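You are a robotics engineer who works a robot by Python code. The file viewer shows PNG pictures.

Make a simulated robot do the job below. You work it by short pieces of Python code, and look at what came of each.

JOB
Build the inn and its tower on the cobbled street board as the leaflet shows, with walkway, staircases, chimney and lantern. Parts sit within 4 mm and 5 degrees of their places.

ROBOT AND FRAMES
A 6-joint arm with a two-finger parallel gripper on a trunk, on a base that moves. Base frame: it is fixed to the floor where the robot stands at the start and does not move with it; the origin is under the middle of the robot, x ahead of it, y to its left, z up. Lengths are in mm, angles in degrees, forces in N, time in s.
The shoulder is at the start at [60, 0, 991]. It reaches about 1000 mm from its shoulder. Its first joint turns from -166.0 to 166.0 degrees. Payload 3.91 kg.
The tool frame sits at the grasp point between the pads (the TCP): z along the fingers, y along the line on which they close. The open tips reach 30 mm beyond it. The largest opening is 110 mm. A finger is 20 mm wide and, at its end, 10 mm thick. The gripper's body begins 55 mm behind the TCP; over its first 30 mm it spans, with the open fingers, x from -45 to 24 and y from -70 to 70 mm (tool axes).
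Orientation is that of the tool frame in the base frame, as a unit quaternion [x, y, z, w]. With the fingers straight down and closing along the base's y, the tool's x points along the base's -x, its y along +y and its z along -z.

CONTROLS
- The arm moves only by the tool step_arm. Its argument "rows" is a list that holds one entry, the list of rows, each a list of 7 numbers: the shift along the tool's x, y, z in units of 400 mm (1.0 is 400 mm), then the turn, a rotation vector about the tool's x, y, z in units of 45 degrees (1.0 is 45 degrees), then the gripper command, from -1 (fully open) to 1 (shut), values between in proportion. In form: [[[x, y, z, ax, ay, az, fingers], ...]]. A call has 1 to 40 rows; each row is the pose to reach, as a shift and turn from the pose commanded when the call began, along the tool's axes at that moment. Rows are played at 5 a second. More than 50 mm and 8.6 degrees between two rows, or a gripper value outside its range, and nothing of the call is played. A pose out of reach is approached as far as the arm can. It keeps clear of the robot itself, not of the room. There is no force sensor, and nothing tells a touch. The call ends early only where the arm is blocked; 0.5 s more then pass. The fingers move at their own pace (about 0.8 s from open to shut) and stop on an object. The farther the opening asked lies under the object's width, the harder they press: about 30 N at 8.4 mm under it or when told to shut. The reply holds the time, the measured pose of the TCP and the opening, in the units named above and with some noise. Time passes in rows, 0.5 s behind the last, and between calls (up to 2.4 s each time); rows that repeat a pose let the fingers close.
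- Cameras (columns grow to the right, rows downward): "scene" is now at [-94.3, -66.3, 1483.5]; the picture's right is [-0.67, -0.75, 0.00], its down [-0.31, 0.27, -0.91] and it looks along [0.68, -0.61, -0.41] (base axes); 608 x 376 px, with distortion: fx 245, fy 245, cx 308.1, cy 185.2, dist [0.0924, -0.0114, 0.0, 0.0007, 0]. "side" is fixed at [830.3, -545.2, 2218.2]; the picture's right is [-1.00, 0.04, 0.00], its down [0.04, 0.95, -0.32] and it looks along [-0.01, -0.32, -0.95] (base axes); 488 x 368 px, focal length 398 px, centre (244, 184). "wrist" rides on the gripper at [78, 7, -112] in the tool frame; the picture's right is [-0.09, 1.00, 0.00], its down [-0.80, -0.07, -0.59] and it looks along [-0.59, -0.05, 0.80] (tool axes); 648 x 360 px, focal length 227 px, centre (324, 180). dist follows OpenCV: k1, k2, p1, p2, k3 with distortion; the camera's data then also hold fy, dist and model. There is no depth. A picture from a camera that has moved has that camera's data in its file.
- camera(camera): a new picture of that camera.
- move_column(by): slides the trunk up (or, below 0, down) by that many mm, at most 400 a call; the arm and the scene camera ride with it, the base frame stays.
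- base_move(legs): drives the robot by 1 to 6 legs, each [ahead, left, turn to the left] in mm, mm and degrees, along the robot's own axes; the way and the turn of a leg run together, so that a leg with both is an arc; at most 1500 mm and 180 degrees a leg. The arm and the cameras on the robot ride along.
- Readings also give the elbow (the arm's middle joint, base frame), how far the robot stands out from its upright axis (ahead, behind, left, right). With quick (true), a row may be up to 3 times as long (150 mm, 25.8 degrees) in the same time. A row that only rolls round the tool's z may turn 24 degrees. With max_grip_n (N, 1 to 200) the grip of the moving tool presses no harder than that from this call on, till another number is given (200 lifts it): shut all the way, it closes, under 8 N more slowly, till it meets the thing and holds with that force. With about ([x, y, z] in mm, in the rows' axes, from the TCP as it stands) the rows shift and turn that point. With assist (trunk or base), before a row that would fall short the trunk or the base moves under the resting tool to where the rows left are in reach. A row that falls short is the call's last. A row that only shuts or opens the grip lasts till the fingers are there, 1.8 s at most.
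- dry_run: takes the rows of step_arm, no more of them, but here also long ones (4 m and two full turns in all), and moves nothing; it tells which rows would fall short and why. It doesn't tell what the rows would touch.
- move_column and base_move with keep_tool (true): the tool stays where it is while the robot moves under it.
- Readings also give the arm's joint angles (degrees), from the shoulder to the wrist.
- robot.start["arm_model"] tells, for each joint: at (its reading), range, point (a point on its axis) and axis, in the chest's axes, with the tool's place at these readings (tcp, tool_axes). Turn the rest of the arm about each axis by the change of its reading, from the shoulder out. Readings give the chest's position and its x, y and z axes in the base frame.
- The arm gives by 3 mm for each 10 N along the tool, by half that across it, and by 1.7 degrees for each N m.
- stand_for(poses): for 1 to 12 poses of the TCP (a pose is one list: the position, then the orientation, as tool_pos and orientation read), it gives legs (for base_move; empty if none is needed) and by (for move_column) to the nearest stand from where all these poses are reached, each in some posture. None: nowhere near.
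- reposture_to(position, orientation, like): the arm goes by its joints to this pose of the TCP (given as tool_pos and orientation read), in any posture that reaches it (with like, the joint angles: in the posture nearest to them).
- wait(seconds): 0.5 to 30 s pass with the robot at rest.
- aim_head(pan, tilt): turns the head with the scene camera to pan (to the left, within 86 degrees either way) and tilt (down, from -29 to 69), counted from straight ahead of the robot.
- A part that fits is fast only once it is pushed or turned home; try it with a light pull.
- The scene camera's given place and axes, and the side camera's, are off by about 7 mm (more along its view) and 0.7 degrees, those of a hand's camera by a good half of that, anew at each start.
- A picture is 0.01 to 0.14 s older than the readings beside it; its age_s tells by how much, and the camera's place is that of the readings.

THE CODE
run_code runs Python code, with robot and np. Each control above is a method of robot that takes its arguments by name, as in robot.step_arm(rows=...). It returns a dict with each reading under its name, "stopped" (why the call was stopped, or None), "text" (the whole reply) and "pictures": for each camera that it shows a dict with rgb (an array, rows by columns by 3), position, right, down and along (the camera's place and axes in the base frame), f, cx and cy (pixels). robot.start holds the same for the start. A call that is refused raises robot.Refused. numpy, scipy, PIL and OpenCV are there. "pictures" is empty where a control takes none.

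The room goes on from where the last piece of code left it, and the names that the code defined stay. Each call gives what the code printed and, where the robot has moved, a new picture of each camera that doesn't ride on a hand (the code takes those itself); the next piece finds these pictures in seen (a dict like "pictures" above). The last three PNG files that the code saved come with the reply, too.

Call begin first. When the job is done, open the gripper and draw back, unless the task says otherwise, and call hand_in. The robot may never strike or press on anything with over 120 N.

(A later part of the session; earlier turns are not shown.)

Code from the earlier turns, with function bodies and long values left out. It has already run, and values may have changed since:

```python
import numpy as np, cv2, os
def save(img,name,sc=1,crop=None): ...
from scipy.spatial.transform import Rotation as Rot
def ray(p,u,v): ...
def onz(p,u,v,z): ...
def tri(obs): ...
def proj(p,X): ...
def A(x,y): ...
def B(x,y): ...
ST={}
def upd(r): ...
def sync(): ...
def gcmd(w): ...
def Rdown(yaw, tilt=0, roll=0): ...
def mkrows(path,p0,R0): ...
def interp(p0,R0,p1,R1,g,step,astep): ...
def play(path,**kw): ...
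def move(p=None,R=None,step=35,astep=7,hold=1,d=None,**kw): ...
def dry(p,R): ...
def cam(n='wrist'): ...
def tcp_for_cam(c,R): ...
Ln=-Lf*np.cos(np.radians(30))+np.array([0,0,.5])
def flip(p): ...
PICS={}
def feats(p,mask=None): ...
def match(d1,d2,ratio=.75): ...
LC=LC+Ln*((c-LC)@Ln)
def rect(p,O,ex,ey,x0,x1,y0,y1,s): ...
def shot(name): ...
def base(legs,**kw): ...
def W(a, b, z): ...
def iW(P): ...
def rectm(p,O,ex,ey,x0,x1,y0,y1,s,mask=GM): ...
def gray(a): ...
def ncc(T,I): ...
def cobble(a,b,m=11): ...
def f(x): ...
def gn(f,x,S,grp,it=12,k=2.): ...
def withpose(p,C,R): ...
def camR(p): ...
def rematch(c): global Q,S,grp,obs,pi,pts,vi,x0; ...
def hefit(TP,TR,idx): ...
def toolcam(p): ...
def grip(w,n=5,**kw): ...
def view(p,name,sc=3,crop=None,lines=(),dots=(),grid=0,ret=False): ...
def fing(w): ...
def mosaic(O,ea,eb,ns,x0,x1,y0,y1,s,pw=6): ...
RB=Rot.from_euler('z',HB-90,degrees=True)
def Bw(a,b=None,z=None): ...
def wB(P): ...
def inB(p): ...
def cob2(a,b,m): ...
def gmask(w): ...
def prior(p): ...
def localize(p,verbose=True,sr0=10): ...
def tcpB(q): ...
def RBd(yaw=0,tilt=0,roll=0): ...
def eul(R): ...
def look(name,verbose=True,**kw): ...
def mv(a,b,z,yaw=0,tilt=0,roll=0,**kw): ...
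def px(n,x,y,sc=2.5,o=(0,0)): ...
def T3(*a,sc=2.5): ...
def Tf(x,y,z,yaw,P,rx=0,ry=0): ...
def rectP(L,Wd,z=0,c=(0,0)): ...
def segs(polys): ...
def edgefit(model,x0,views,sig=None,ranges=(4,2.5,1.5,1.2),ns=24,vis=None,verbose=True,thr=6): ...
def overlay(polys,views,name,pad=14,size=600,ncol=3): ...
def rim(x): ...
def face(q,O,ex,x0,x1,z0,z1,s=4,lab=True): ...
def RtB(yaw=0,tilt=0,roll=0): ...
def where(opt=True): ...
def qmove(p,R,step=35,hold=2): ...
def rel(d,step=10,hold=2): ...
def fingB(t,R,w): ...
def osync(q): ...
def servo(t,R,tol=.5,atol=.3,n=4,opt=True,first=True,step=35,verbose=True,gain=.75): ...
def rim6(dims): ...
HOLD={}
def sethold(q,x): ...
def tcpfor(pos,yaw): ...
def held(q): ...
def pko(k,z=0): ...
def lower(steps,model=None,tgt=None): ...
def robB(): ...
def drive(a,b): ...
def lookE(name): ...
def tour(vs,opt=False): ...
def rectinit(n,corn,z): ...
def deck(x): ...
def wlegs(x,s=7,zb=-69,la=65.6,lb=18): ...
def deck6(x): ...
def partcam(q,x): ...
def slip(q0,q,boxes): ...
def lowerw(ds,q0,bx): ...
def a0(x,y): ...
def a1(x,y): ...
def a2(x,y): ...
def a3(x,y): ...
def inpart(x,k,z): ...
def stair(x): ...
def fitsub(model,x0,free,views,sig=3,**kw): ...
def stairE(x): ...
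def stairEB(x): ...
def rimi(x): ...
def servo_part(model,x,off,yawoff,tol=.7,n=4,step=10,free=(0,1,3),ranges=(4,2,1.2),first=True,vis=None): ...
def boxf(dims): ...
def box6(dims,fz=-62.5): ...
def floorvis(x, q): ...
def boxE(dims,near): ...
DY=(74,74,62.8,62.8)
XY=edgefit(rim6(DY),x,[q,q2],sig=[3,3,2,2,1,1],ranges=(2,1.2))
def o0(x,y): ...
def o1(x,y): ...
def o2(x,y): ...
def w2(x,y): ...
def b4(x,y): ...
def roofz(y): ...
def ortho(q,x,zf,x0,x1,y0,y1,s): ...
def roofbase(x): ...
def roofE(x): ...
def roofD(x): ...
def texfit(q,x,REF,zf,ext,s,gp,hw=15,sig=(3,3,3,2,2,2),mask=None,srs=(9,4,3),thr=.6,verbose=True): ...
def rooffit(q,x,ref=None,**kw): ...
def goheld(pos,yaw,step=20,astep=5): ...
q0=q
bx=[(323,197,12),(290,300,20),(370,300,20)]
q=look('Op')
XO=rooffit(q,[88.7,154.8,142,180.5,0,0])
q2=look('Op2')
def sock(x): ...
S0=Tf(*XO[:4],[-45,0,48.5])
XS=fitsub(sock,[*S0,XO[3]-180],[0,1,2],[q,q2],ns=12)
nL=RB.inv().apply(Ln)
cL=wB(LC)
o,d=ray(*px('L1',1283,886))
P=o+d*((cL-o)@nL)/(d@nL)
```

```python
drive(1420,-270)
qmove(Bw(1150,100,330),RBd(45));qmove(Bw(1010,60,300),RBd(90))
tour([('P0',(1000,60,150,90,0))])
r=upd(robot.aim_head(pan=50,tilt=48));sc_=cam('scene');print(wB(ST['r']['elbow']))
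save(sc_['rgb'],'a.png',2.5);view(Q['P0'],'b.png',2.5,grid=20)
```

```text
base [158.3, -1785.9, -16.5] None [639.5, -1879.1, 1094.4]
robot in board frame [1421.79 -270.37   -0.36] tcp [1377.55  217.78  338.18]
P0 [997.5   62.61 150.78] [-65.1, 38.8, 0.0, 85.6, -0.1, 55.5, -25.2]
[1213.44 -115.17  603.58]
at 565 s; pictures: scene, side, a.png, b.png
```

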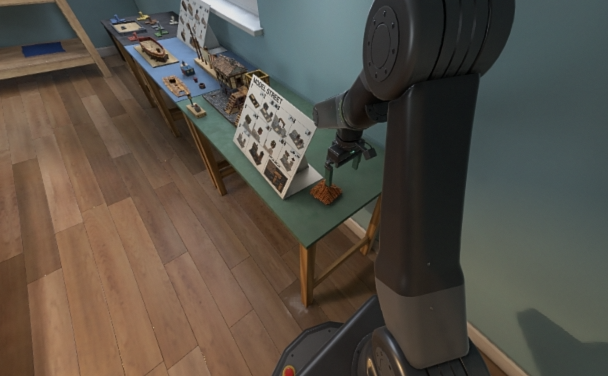

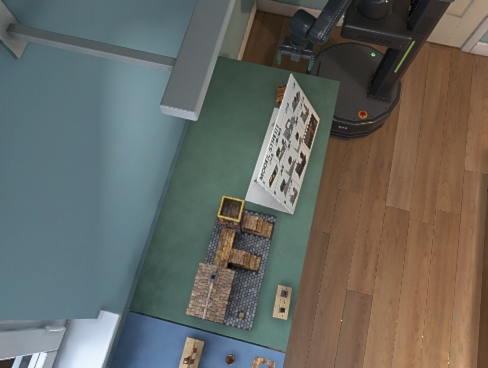

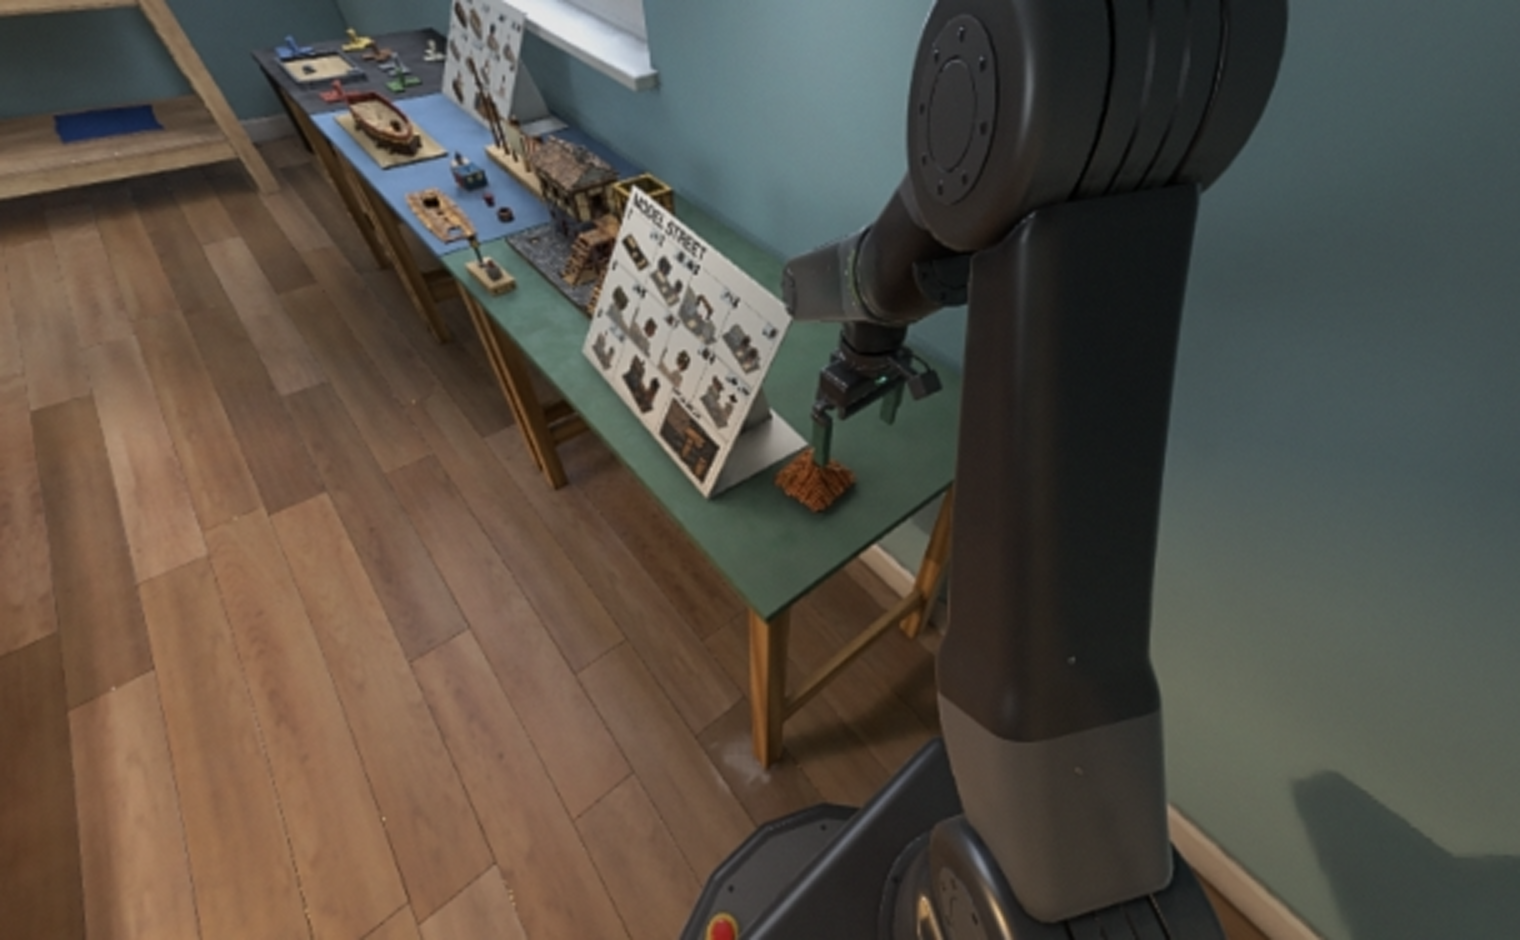

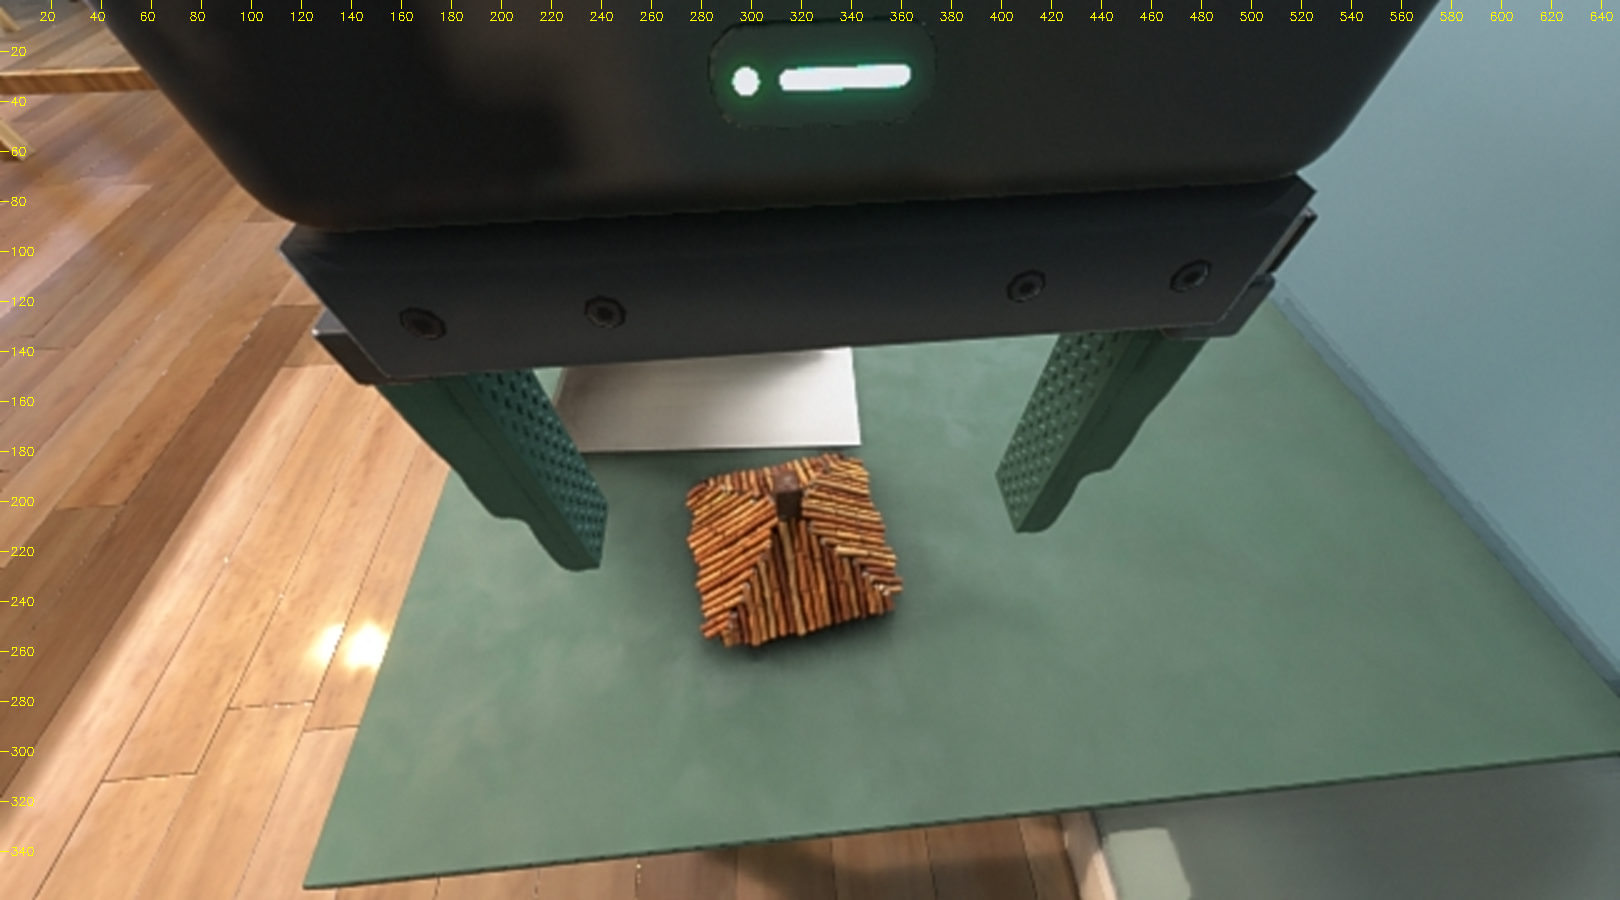

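```python
tour([('P1',(985,100,140,135,0)),('P2',(965,60,135,90,0))])
qmove(Bw(1000,110,160),RBd(45))
tour([('P3',(965,135,160,5,0))])
save(np.hstack([view(Q[n],None,4,(240,150,400,360),grid=10,ret=True) for n in('P1','P2','P3')]),'a.png')
```

```text
P1 [984.29  99.29 141.68] [-62.0, 42.8, 0.0, 79.9, -0.1, 57.4, -73.3]
P2 [964.32  60.72 136.58] [-66.7, 42.9, 0.0, 81.0, 0.0, 56.1, -23.6]
P3 [964.92 134.91 160.78] [-59.8, 45.3, 0.0, 71.3, 0.0, 63.5, 54.6]
at 573 s; pictures: scene, side, a.png
```

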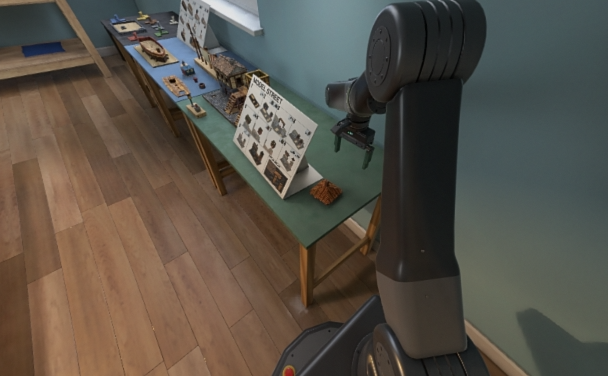

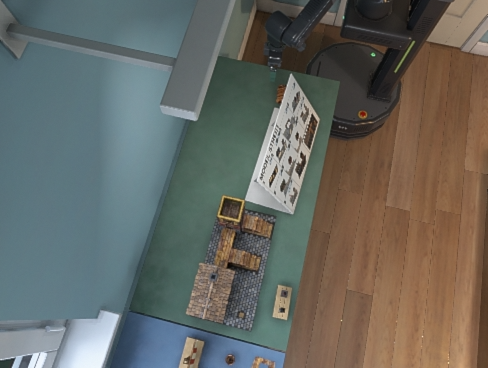

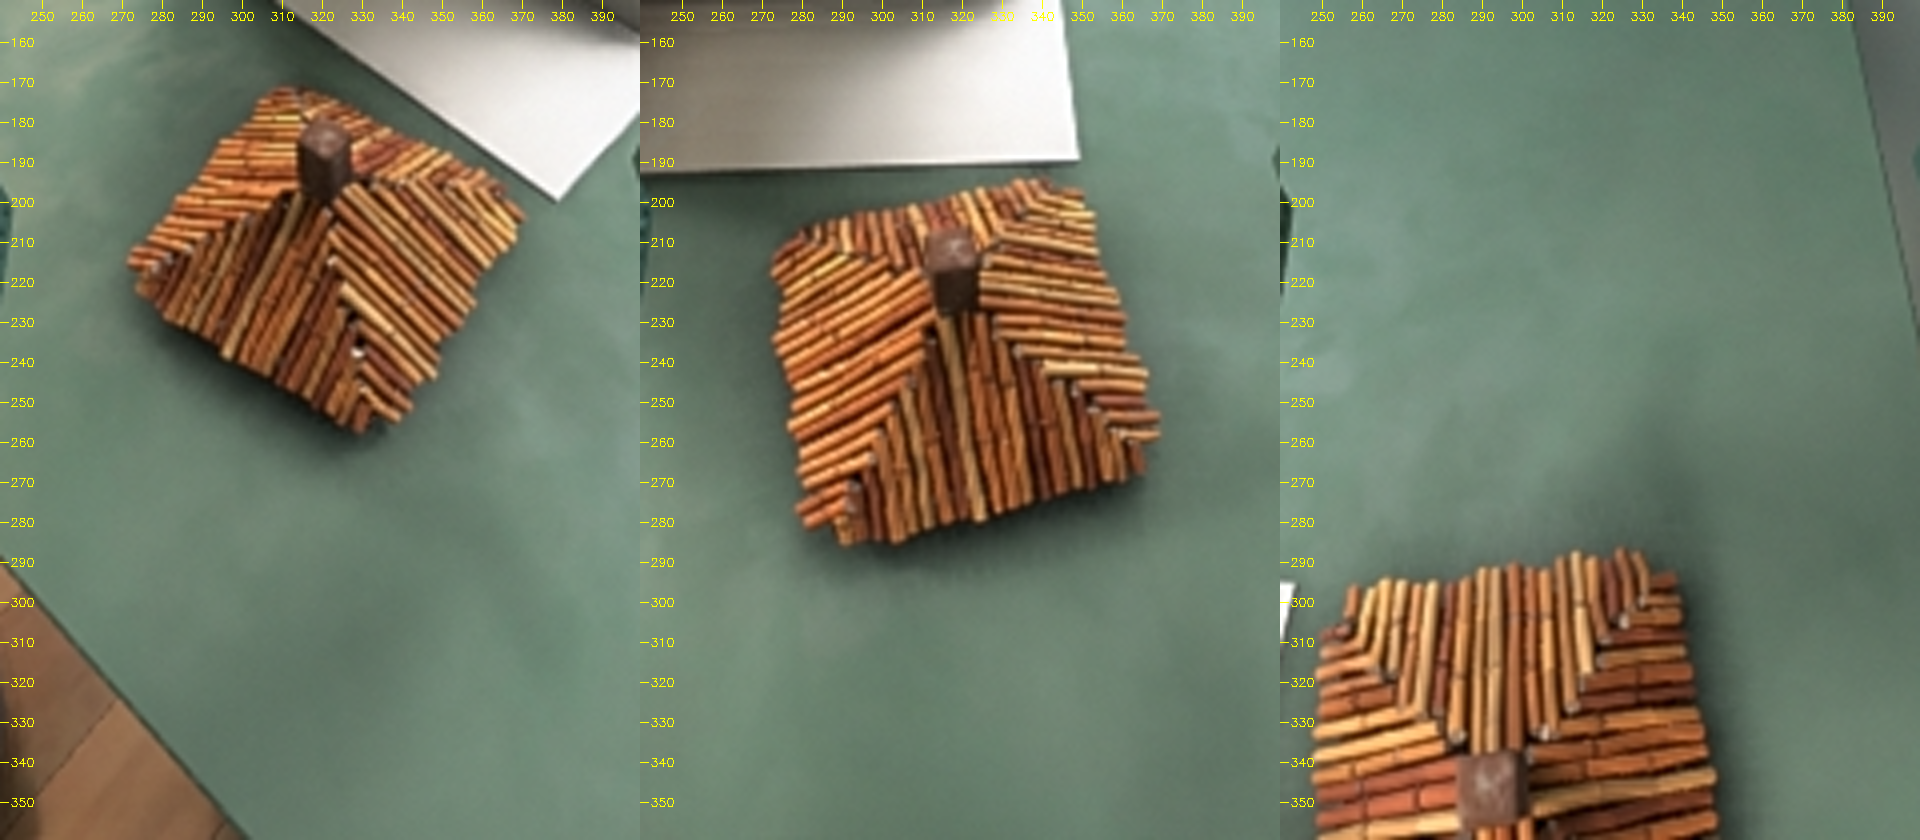

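```python
def p1(x,y):return('P1',x,y,4,(240,150))
def p2(x,y):return('P2',x-640,y,4,(240,150))
def p3(x,y):return('P3',x-1280,y,4,(240,150))
F=T3(p1(323,139),p2(950,248),p3(1493,787),('P0',788,481))
T3(p1(330,205),p2(957,312))
T3(p1(228,357),p2(980,520));T3(p1(410,407),p2(1158,435));T3(p1(129,262),p2(806,526))
def eave(x):return [Tf(*x[:4],rectP(x[4],x[4]))]
vs=[Q[n] for n in('P0','P1','P2','P3')]
xe=edgefit(eave,[F[0],F[1],-1,8,92],vs,ranges=(5,3,2,2),ns=40,thr=15)
def fin(x):return [Tf(*x[:4],rectP(x[4],x[4]))]
xf=edgefit(fin,[*F,xe[3],11.5],vs,ranges=(1.5,1.2),ns=12)
def pyz(x,y):return 30-0.66*np.maximum(np.abs(x),np.abs(y))
ims=[]
for qq in vs:
    im=ortho(qq,[xe[0],xe[1],0,xe[3]],pyz,-56,56,-56,56,4).copy();f_=lambda x,y:(int((x+56)*4),int((56-y)*4));h_=xe[4]/2
    cv2.rectangle(im,f_(-h_,h_),f_(h_,-h_),(255,0,255),1);ims.append(im)
save(np.hstack(ims),'a.png');overlay(fin(xf),vs,'b.png',size=440,ncol=4,pad=16)
```

```text
[940.62  57.84  55.81] [0.7, 1.3, 1.1, 0.9]
[938.19  58.14  18.02] [0.3, 0.3]
[986.81  59.87  -3.13] [0.0, 0.0]
[967.66 109.92  -1.52] [2.4, 2.4]
[984.61  15.53  -1.29] [0.0, 0.0]
fit [939.65  57.12   0.43   7.88  94.  ] n [138, 135, 136, 75] med px 0.56
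fit [939.89  57.14  54.97   6.58  11.15] n [37, 44, 27, 35] med px 0.33
P0 origin [291 170] scale 10.0
P1 origin [296 161] scale 9.0
P2 origin [294 190] scale 9.5
P3 origin [267 320] scale 9.0
at 573 s; pictures: a.png, b.png
```

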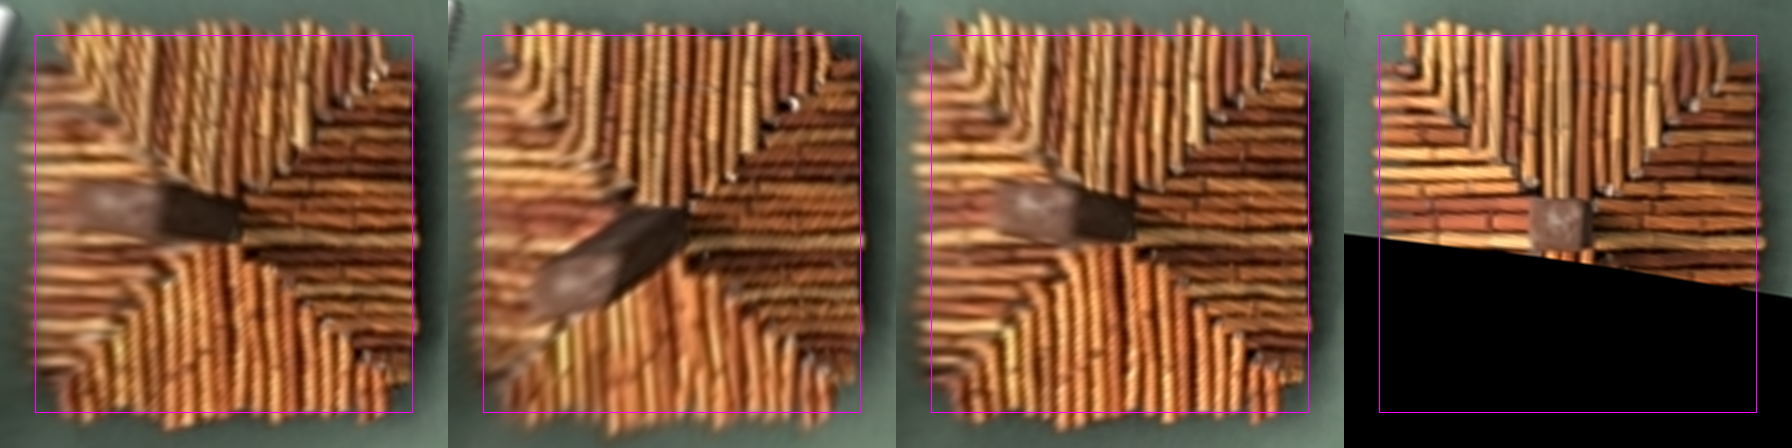

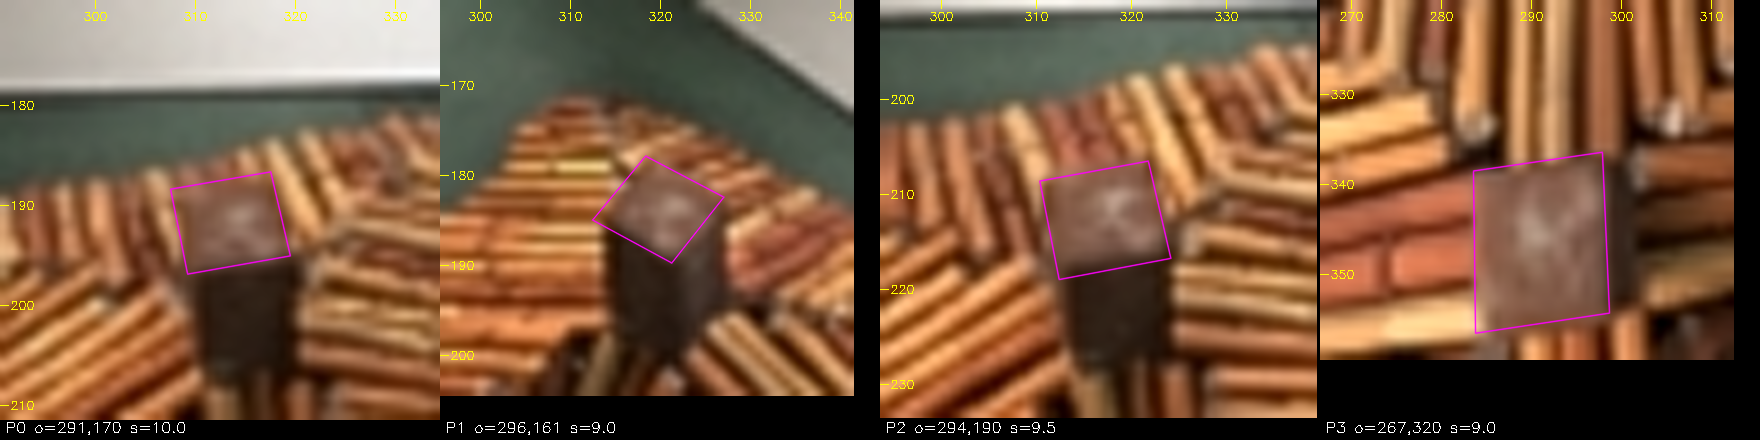

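```python
xp=np.array([939.8,57.1,0,7.3,0,0])
def finE(x):return [Tf(*x[:4],rectP(11.2,11.2,55),x[4],x[5])]
def pyD(x):return finE(x)+[Tf(*x[:4],rectP(94,94,0.4),x[4],x[5])]
def pyz(x,y):return 32-0.67*np.maximum(np.abs(x),np.abs(y))
REFP=gray(ortho(Q['P2'],xp,pyz,-60,60,-60,60,3))
qmove(Bw(1000,100,160),RBd(60));grip(34,5);qmove(Bw(960,58,150),RBd(97.3))
q=servo([939.8,57.1,100],RtB(97.3),opt=False,tol=1,n=2,step=10)
x=fitsub(finE,xp,[0,1],[q],ranges=(3,1.5,1.2),ns=12)
view(q,'a.png',5,(230,130,430,330),lines=pyD(x))
sc_=cam('scene');sd_=cam('side')
save(np.hstack([cv2.resize(sc_['rgb'][90:210,270:390],None,fx=6,fy=6,interpolation=cv2.INTER_CUBIC),cv2.resize(sd_['rgb'][0:120,230:350],None,fx=6,fy=6,interpolation=cv2.INTER_CUBIC)]),'b.png')
```

```text
servo0 e [-1.32 -1.06  1.12] [-0.06 -0.1  -0.08] enc
  servo2 e [ 1.22 -0.12  1.92] [-0.06 -0.1  -0.08] enc
fit [939.37  57.24] n [37] med px 0.28
at 584 s; pictures: scene, side, a.png, b.png
```

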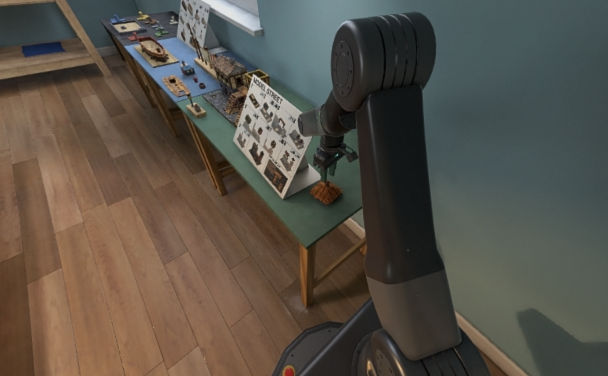

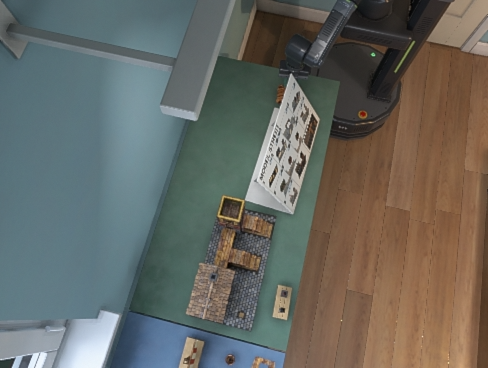

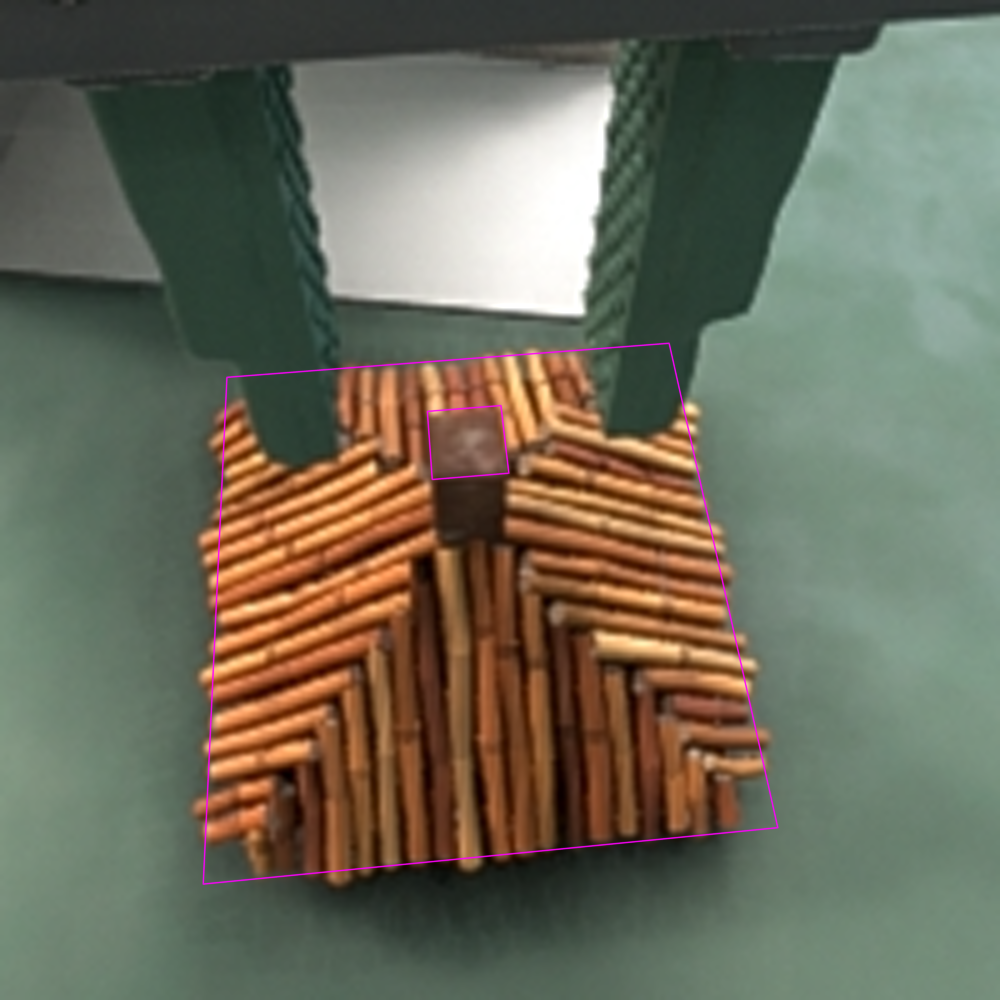

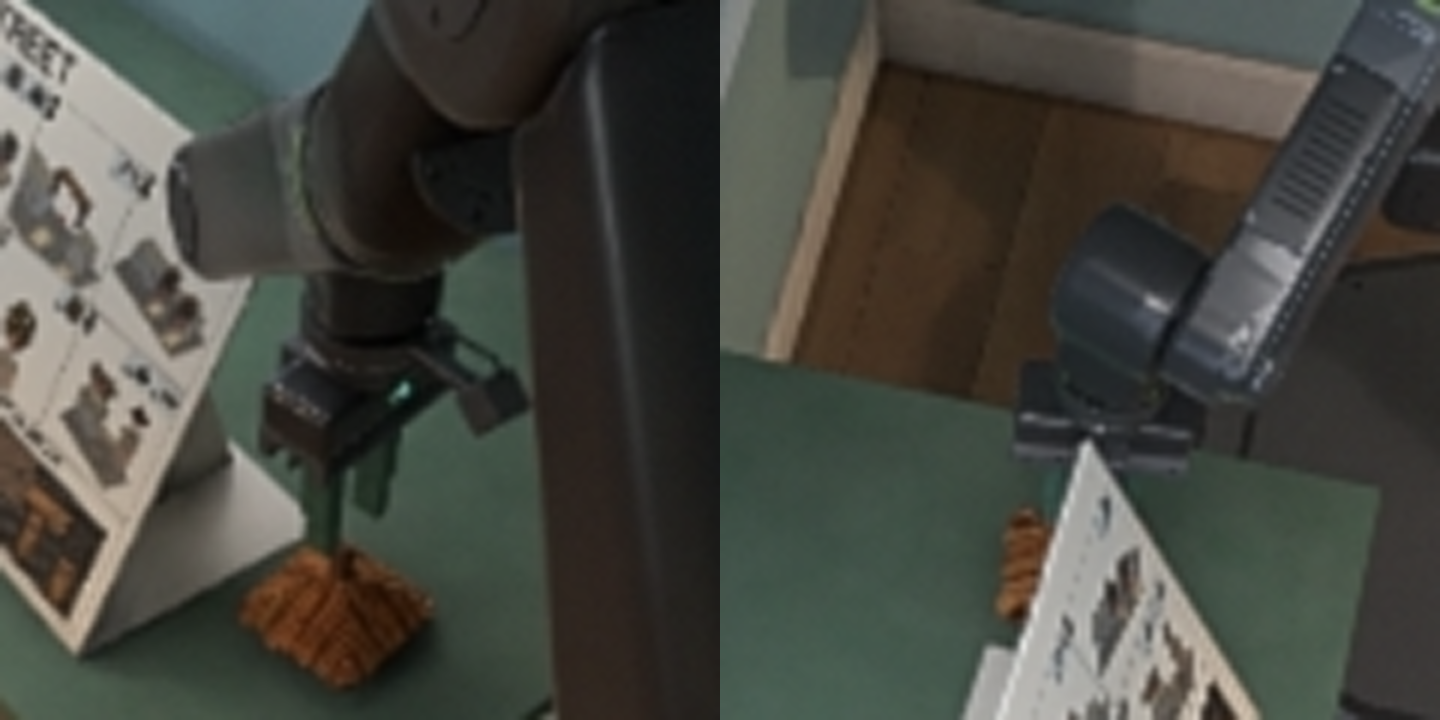

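```python
q,x=servo_part(finE,x,[0,0,66.5],90,tol=.8,n=3,step=6,free=(0,1),ranges=(3,1.5,1.2));Q['Ppre']=q;sethold(q,x)
REFP=gray(ortho(q,x,pyz,-60,60,-60,60,3));xpre=x.copy()
PGP=[(a,b) for a in range(-36,40,5) for b in range(-40,41,5) if max(abs(a),abs(b))>13 and a>-14]
def pyfit(q,x,**kw):return texfit(q,x,REFP,pyz,(-60,60,-60,60),3,PGP,hw=13,**kw)
a=view(q,None,4.5,(230,130,430,330),lines=pyD(x),ret=True)
r=grip(0,7,max_grip_n=25);print(r['gripper_width'])
sync();rel([10,0,25],step=6);q=where(False);x=pyfit(q,held(q));sethold(q,x);print(fitsub(finE,x,[0,1],[q],ns=12,ranges=(1.5,1.2)));Q['Ph']=q
b=view(q,None,4.5,(230,130,430,330),lines=pyD(x),ret=True);save(np.hstack([a,b]),'a.png')
```

```text
sp0 [940.17  57.66   0.     7.3 ] e [-1.08 -0.75 -0.48] [0.13 0.19 0.33]
  sp1 [940.67  57.77   0.     7.3 ] e [ 0.93  0.21 -1.48] [0.13 0.19 0.33]
  sp2 [941.38  58.01   0.     7.3 ] e [ 0.68 -0.14  0.72] [-0.06 -0.1  -0.24]
hold [ 0.75  0.32 65.78] [179.93   0.09   0.24]
10.8
tex [950.18  58.51  24.79   6.78   0.33  -0.05] n 117 px 0.13
hold [ 0.71 -0.04 66.6 ] [-179.69   -0.11    0.6 ]
fit [950.19  58.47] n [16] med px 0.1
[950.19  58.47  24.79   6.78   0.33  -0.05]
at 591 s; pictures: scene, side, a.png
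```

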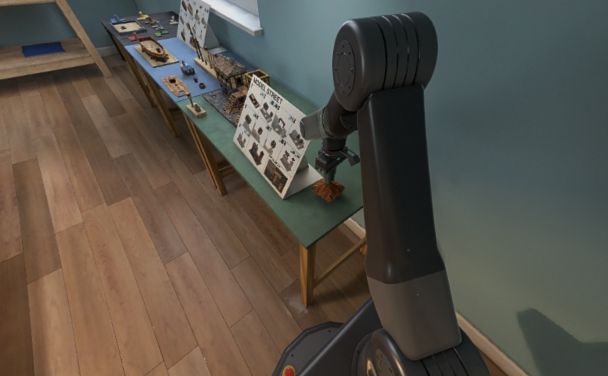

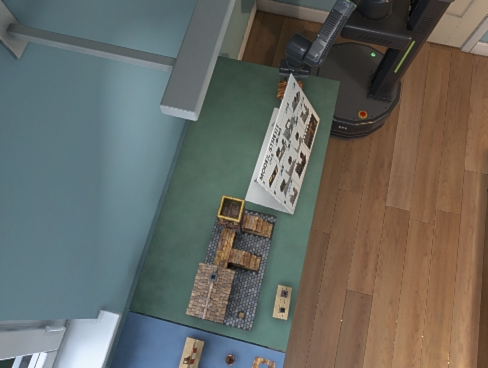

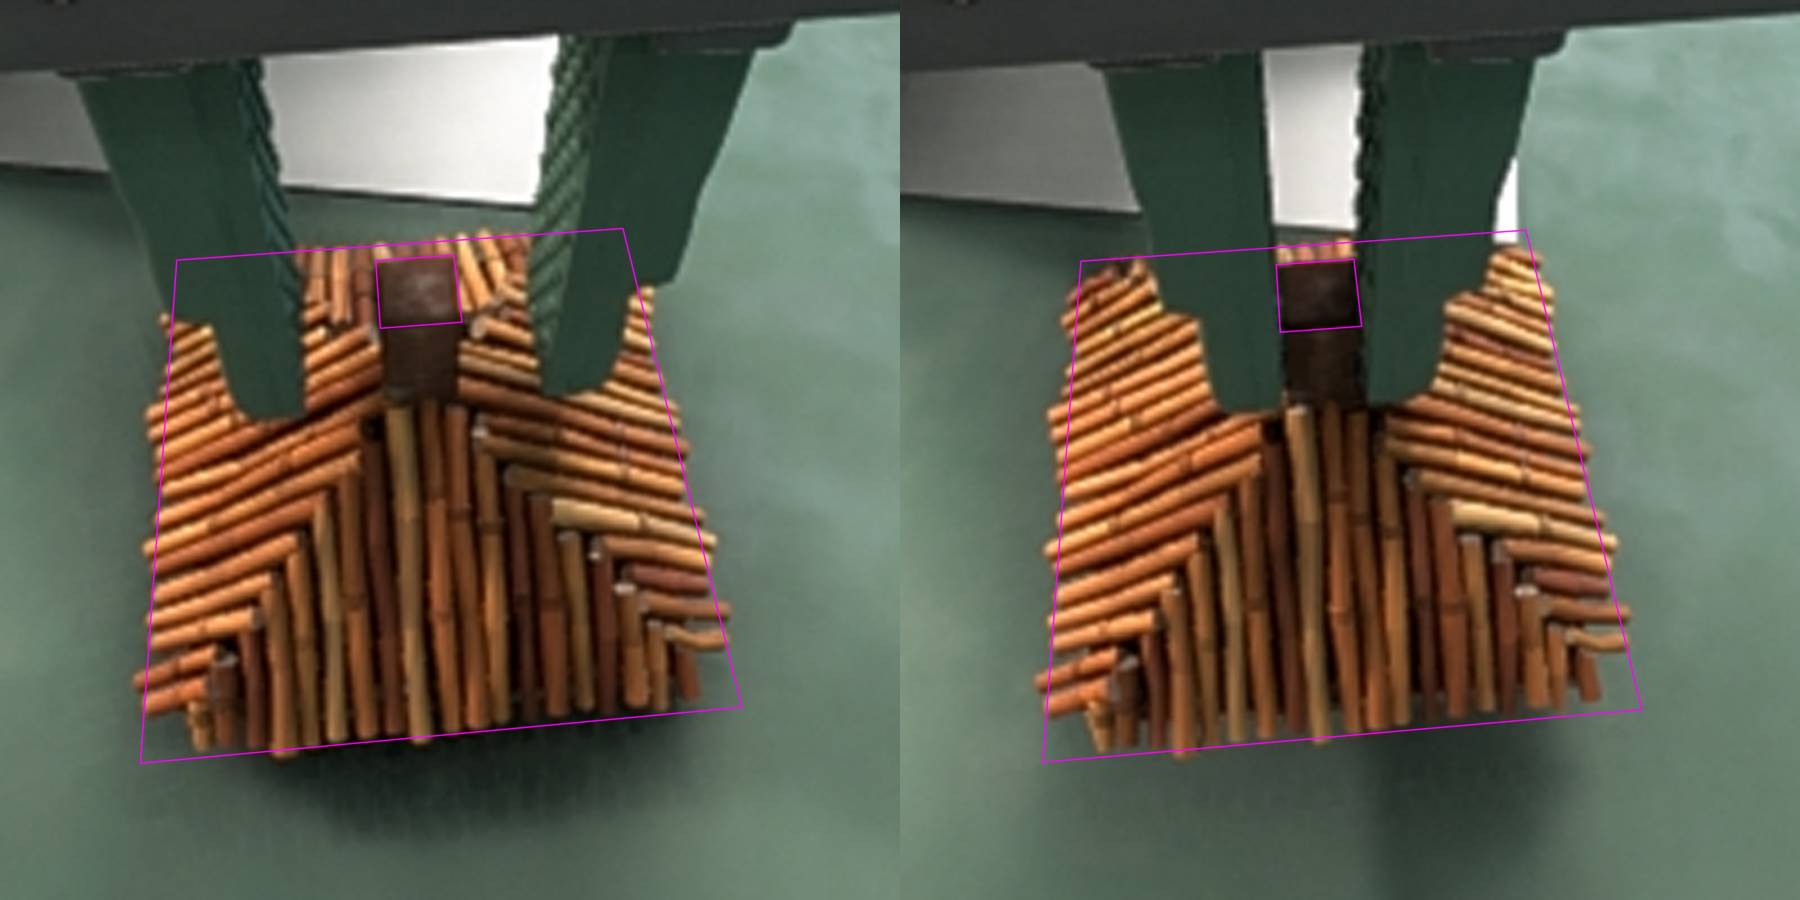

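```python
HOLD['t']=np.array([0.7,0.05,66.4]);HOLD['R']=Rot.from_euler('xyz',[-179.9,0,0.1],degrees=True)
sync();qmove(Bw(1010,60,130),RBd(90),step=12);qmove(Bw(1060,80,380),RBd(45),step=25);qmove(Bw(1400,230,390),RBd(0),step=30)
upd(robot.aim_head(pan=0,tilt=42))
drive(1400,-500);drive(300,-450)
```

```text
base [-61.7, -1703.3, -16.0] None [425.6, -1812.7, 1145.5]
robot in board frame [1403.6  -504.66    0.14] tcp [1373.23   -6.15  389.28]
base [299.8, -626.3, -15.6] None [788.1, -731.6, 1143.6]
robot in board frame [ 268.56 -456.79    0.54] tcp [233.97  41.53 387.38]
at 610 s; pictures: scene, side
```

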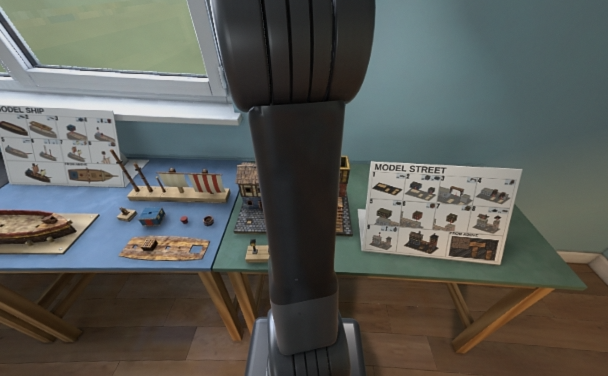

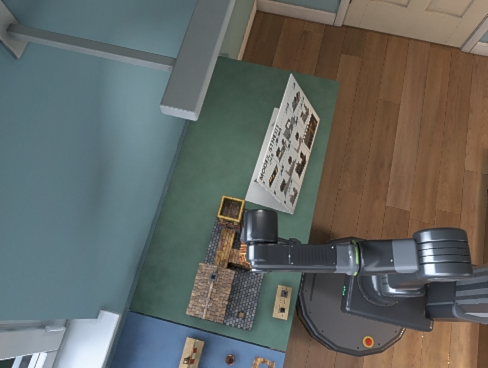

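```python
goheld([300,120,300],-135);goheld([358.7,155.35,260],-180)
q=servo(*tcpfor([358.7,155.35,235],-180),step=8,n=1,tol=.8);print(eul(q['Rb']),ST['r']['joint angles'])
q=servo(*tcpfor([358.7,155.35,215.5],-180.1),step=5,n=7,tol=.45,atol=.3);print(held(q))
q=look('P7');x=pyfit(q,held(q))
view(q,'a.png',2.5,lines=pyD(held(q))+[(L,(255,255,0)) for L in rim6(DY)(XY)])
```

```text
servo0 e [-0.09  1.13 -1.06] [ 0.13  0.02 -0.03] opt
  servo1 e [-0.01 -0.   -0.25] [ 0.13 -0.02 -0.01] opt
[-89.89  -0.02  -0.03] [3.6, 35.6, 0.0, 63.5, 0.0, 80.9, 86.9]
  servo0 e [-0.83 -0.44  0.5 ] [-0.17 -0.16 -0.11] opt
  servo6 e [-0.41  0.26  0.13] [ 0.06 -0.26  0.04] opt
[358.8  155.02 215.37 179.86   0.06  -0.26]
  loc n 171 px 0.042 shift [ 1.04 -0.04  0.29 -0.09  0.08 -0.17]
P7 tcp [359.82 154.91 281.77] [-90.04  -0.27   0.04] w 10.8
tex [358.38 154.99 214.31 179.5    0.16  -0.6 ] n 90 px 0.21
at 622 s; pictures: scene, side, a.png
```

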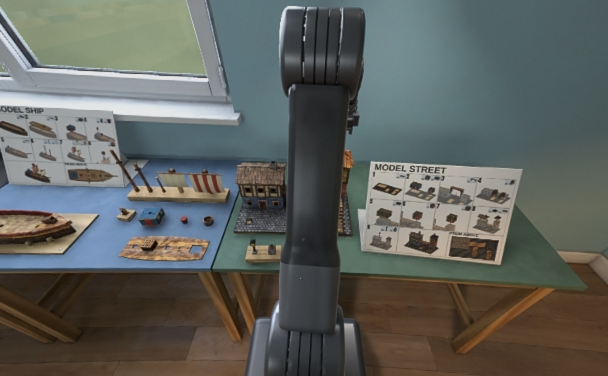

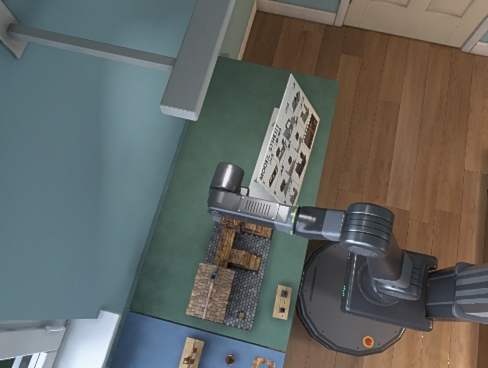

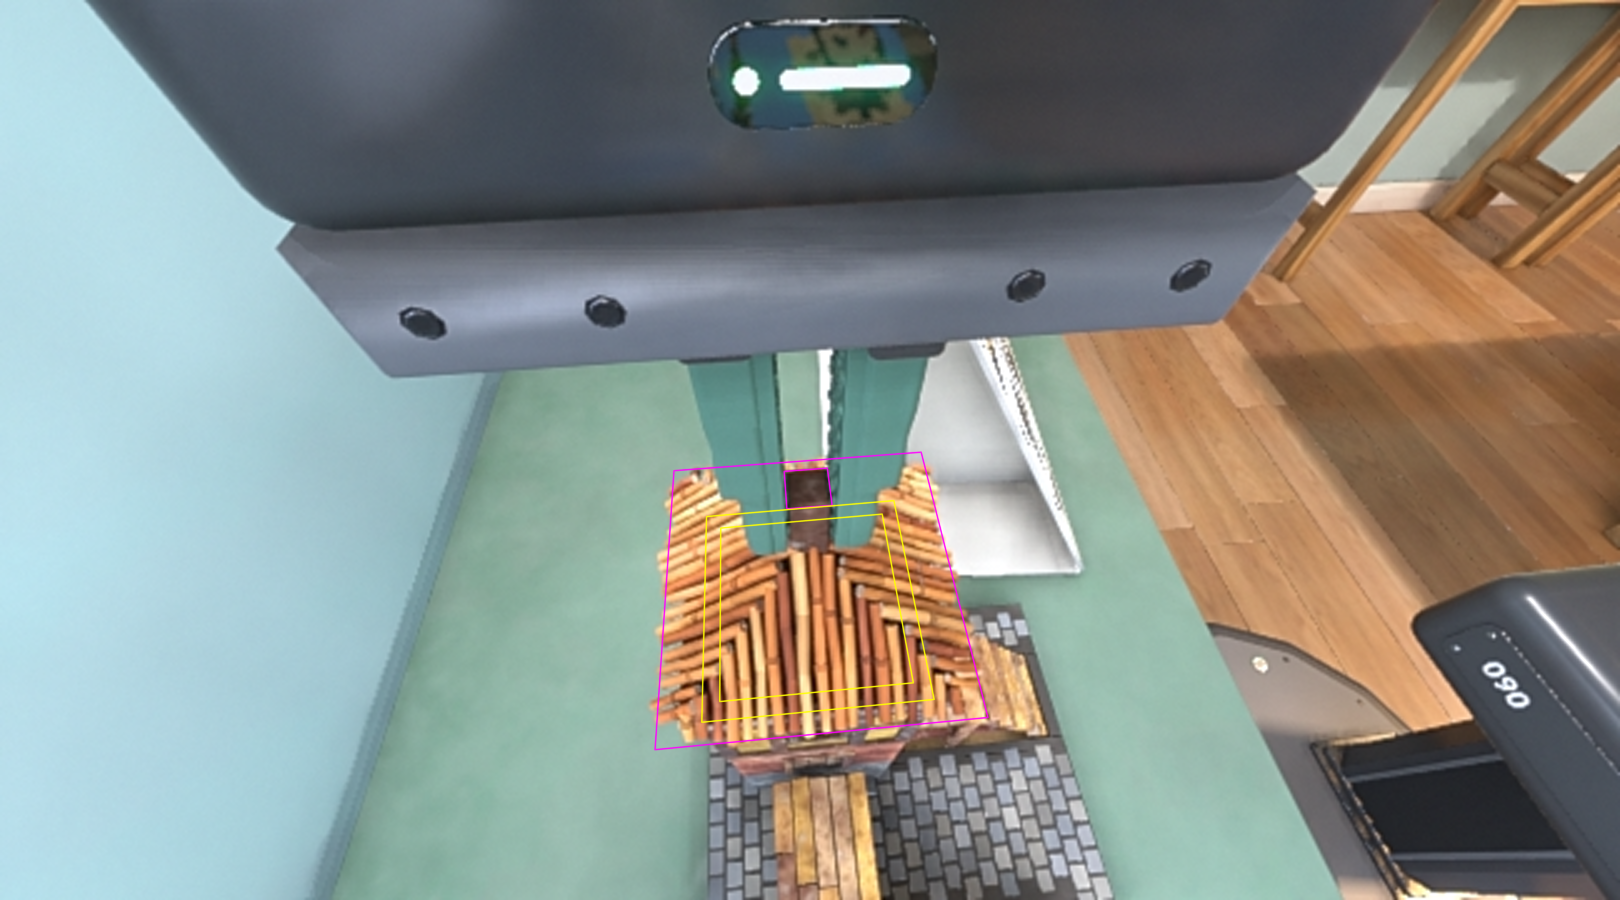

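```python
q0=q;bx=[(325,255,18),(288,245,12),(362,240,12)]
q=lowerw([(0,.2,-2.5),2,2,1.5,1.2],q0,bx)
```

```text
cmd z 279.27 tcp z 280.05 held [359.04 155.22 213.65 179.86   0.09  -0.26] slip [array([-0.01,  0.03]), array([-0.02,  0.01]), array([ 0.03, -0.03])]
cmd z 277.27 tcp z 277.96 held [358.45 155.4  211.57 179.85   0.11  -0.26] slip [array([-0.  ,  0.02]), array([-0.02,  0.  ]), array([ 0., -0.])]
cmd z 275.27 tcp z 275.64 held [358.63 155.21 209.25 179.85   0.05  -0.26] slip [array([-0.  ,  0.01]), array([-0.02,  0.01]), array([ 0.02, -0.03])]
cmd z 273.77 tcp z 274.39 held [358.92 155.34 208.   179.86   0.05  -0.27] slip [array([-0.  ,  0.01]), array([-0.02,  0.01]), array([ 0.02, -0.02])]
cmd z 272.57 tcp z 274.24 held [358.62 154.81 207.84 179.87  -0.04  -0.14] slip [array([-0.  ,  0.01]), array([-0.01,  0.01]), array([ 0.03, -0.03])]
at 625 s; pictures: scene, side
```

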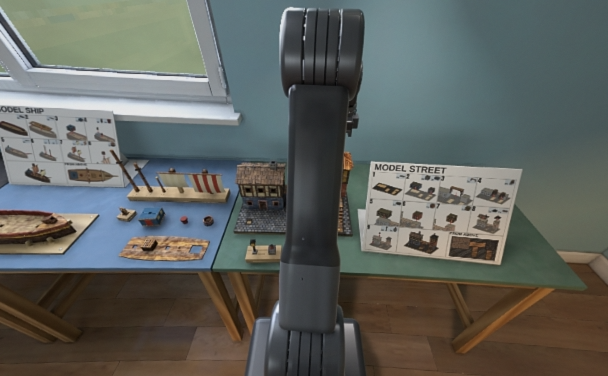

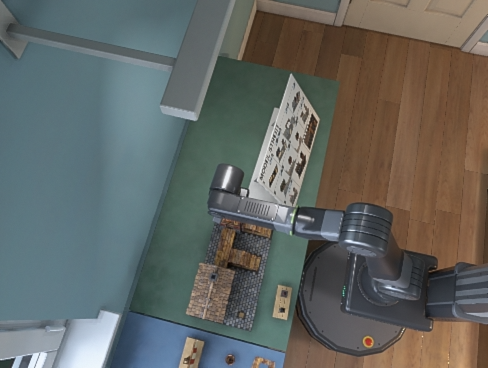

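```python
r=grip(36,6);rel([0,0,50],step=10)
q=look('Pp');osync(q);XP=pyfit(q,[358.7,155,208,179.7,0,0]);print(fitsub(finE,XP,[0,1],[q],ns=12,ranges=(1.5,1.2)))
grip(110,4);qmove(Bw(270,30,330),RBd(0));q=look('Pp2');osync(q);view(q,'a.png',2.5,lines=pyD(XP))
drive(190,-570)
tour([('H0',(120,-85,150,0,0)),('H1',(120,-120,110,0,15)),('H2',(190,-85,125,80,0)),('H3',(70,-85,135,-85,0))],opt=True)
view(Q['H0'],'b.png',5,(200,140,450,340),grid=10);view(Q['H1'],'c.png',5,(200,130,450,330),grid=10)
```

```text
loc n 179 px 0.044 shift [ 0.46  1.63 -0.37 -0.03  0.05 -0.16]
Pp tcp [358.82 154.8  323.54] [-90.03  -0.14   0.04] w 36.0
tex [358.36 155.22 205.91 179.66  -0.09  -0.11] n 101 px 0.2
fit [359.83 155.4 ] n [39] med px 0.22
[359.83 155.4  205.91 179.66  -0.09  -0.11]
  loc n 542 px 0.038 shift [ 1.2  -0.84 -0.54 -0.1   0.04 -0.  ]
Pp2 tcp [269.85  30.15 327.99] [ 0.27  0.03 -0.06] w 109.8
base [209.2, -513.9, -15.3] None [678.5, -655.9, 1084.0]
robot in board frame [ 185.78 -575.07    0.84] tcp [191.72 -84.79 327.78]
  loc n 279 px 0.036 shift [ 0.44  0.13 -0.75 -0.11 -0.02 -0.03]
H0 tcp [120.82 -83.06 147.18] [ 0.12  0.02 -0.12] w 109.8
H0 [120.82 -83.06 147.18] [-16.8, 32.5, 0.0, 98.0, -0.1, 49.5, 17.3]
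  loc n 284 px 0.04 shift [ 0.3   0.12 -0.31  0.07  0.08  0.01]
H1 tcp [ 120.43 -119.3   110.28] [ 0.01 14.6  -0.07] w 109.8
H1 [ 120.43 -119.3   110.28] [-20.7, 30.8, 0.0, 116.9, -16.3, 19.4, 36.0]
  loc n 285 px 0.072 shift [-0.09 -0.55  1.29  0.04 -0.   -0.02]
H2 tcp [188.11 -84.18 125.88] [79.87  0.06  0.06] w 109.8
H2 [188.11 -84.18 125.88] [-7.7, 34.3, 0.0, 99.9, 0.2, 45.8, -71.7]
  loc n 199 px 0.097 shift [-0.27 -0.72 -0.77 -0.06 -0.32 -0.12]
H3 tcp [ 68.78 -85.34 135.55] [-85.26   0.26  -0.34] w 109.8
H3 [ 68.78 -85.34 135.55] [-23.0, 34.6, 0.0, 96.9, 0.1, 48.8, 108.6]
at 648 s; pictures: scene, side, a.png, b.png, c.png
```

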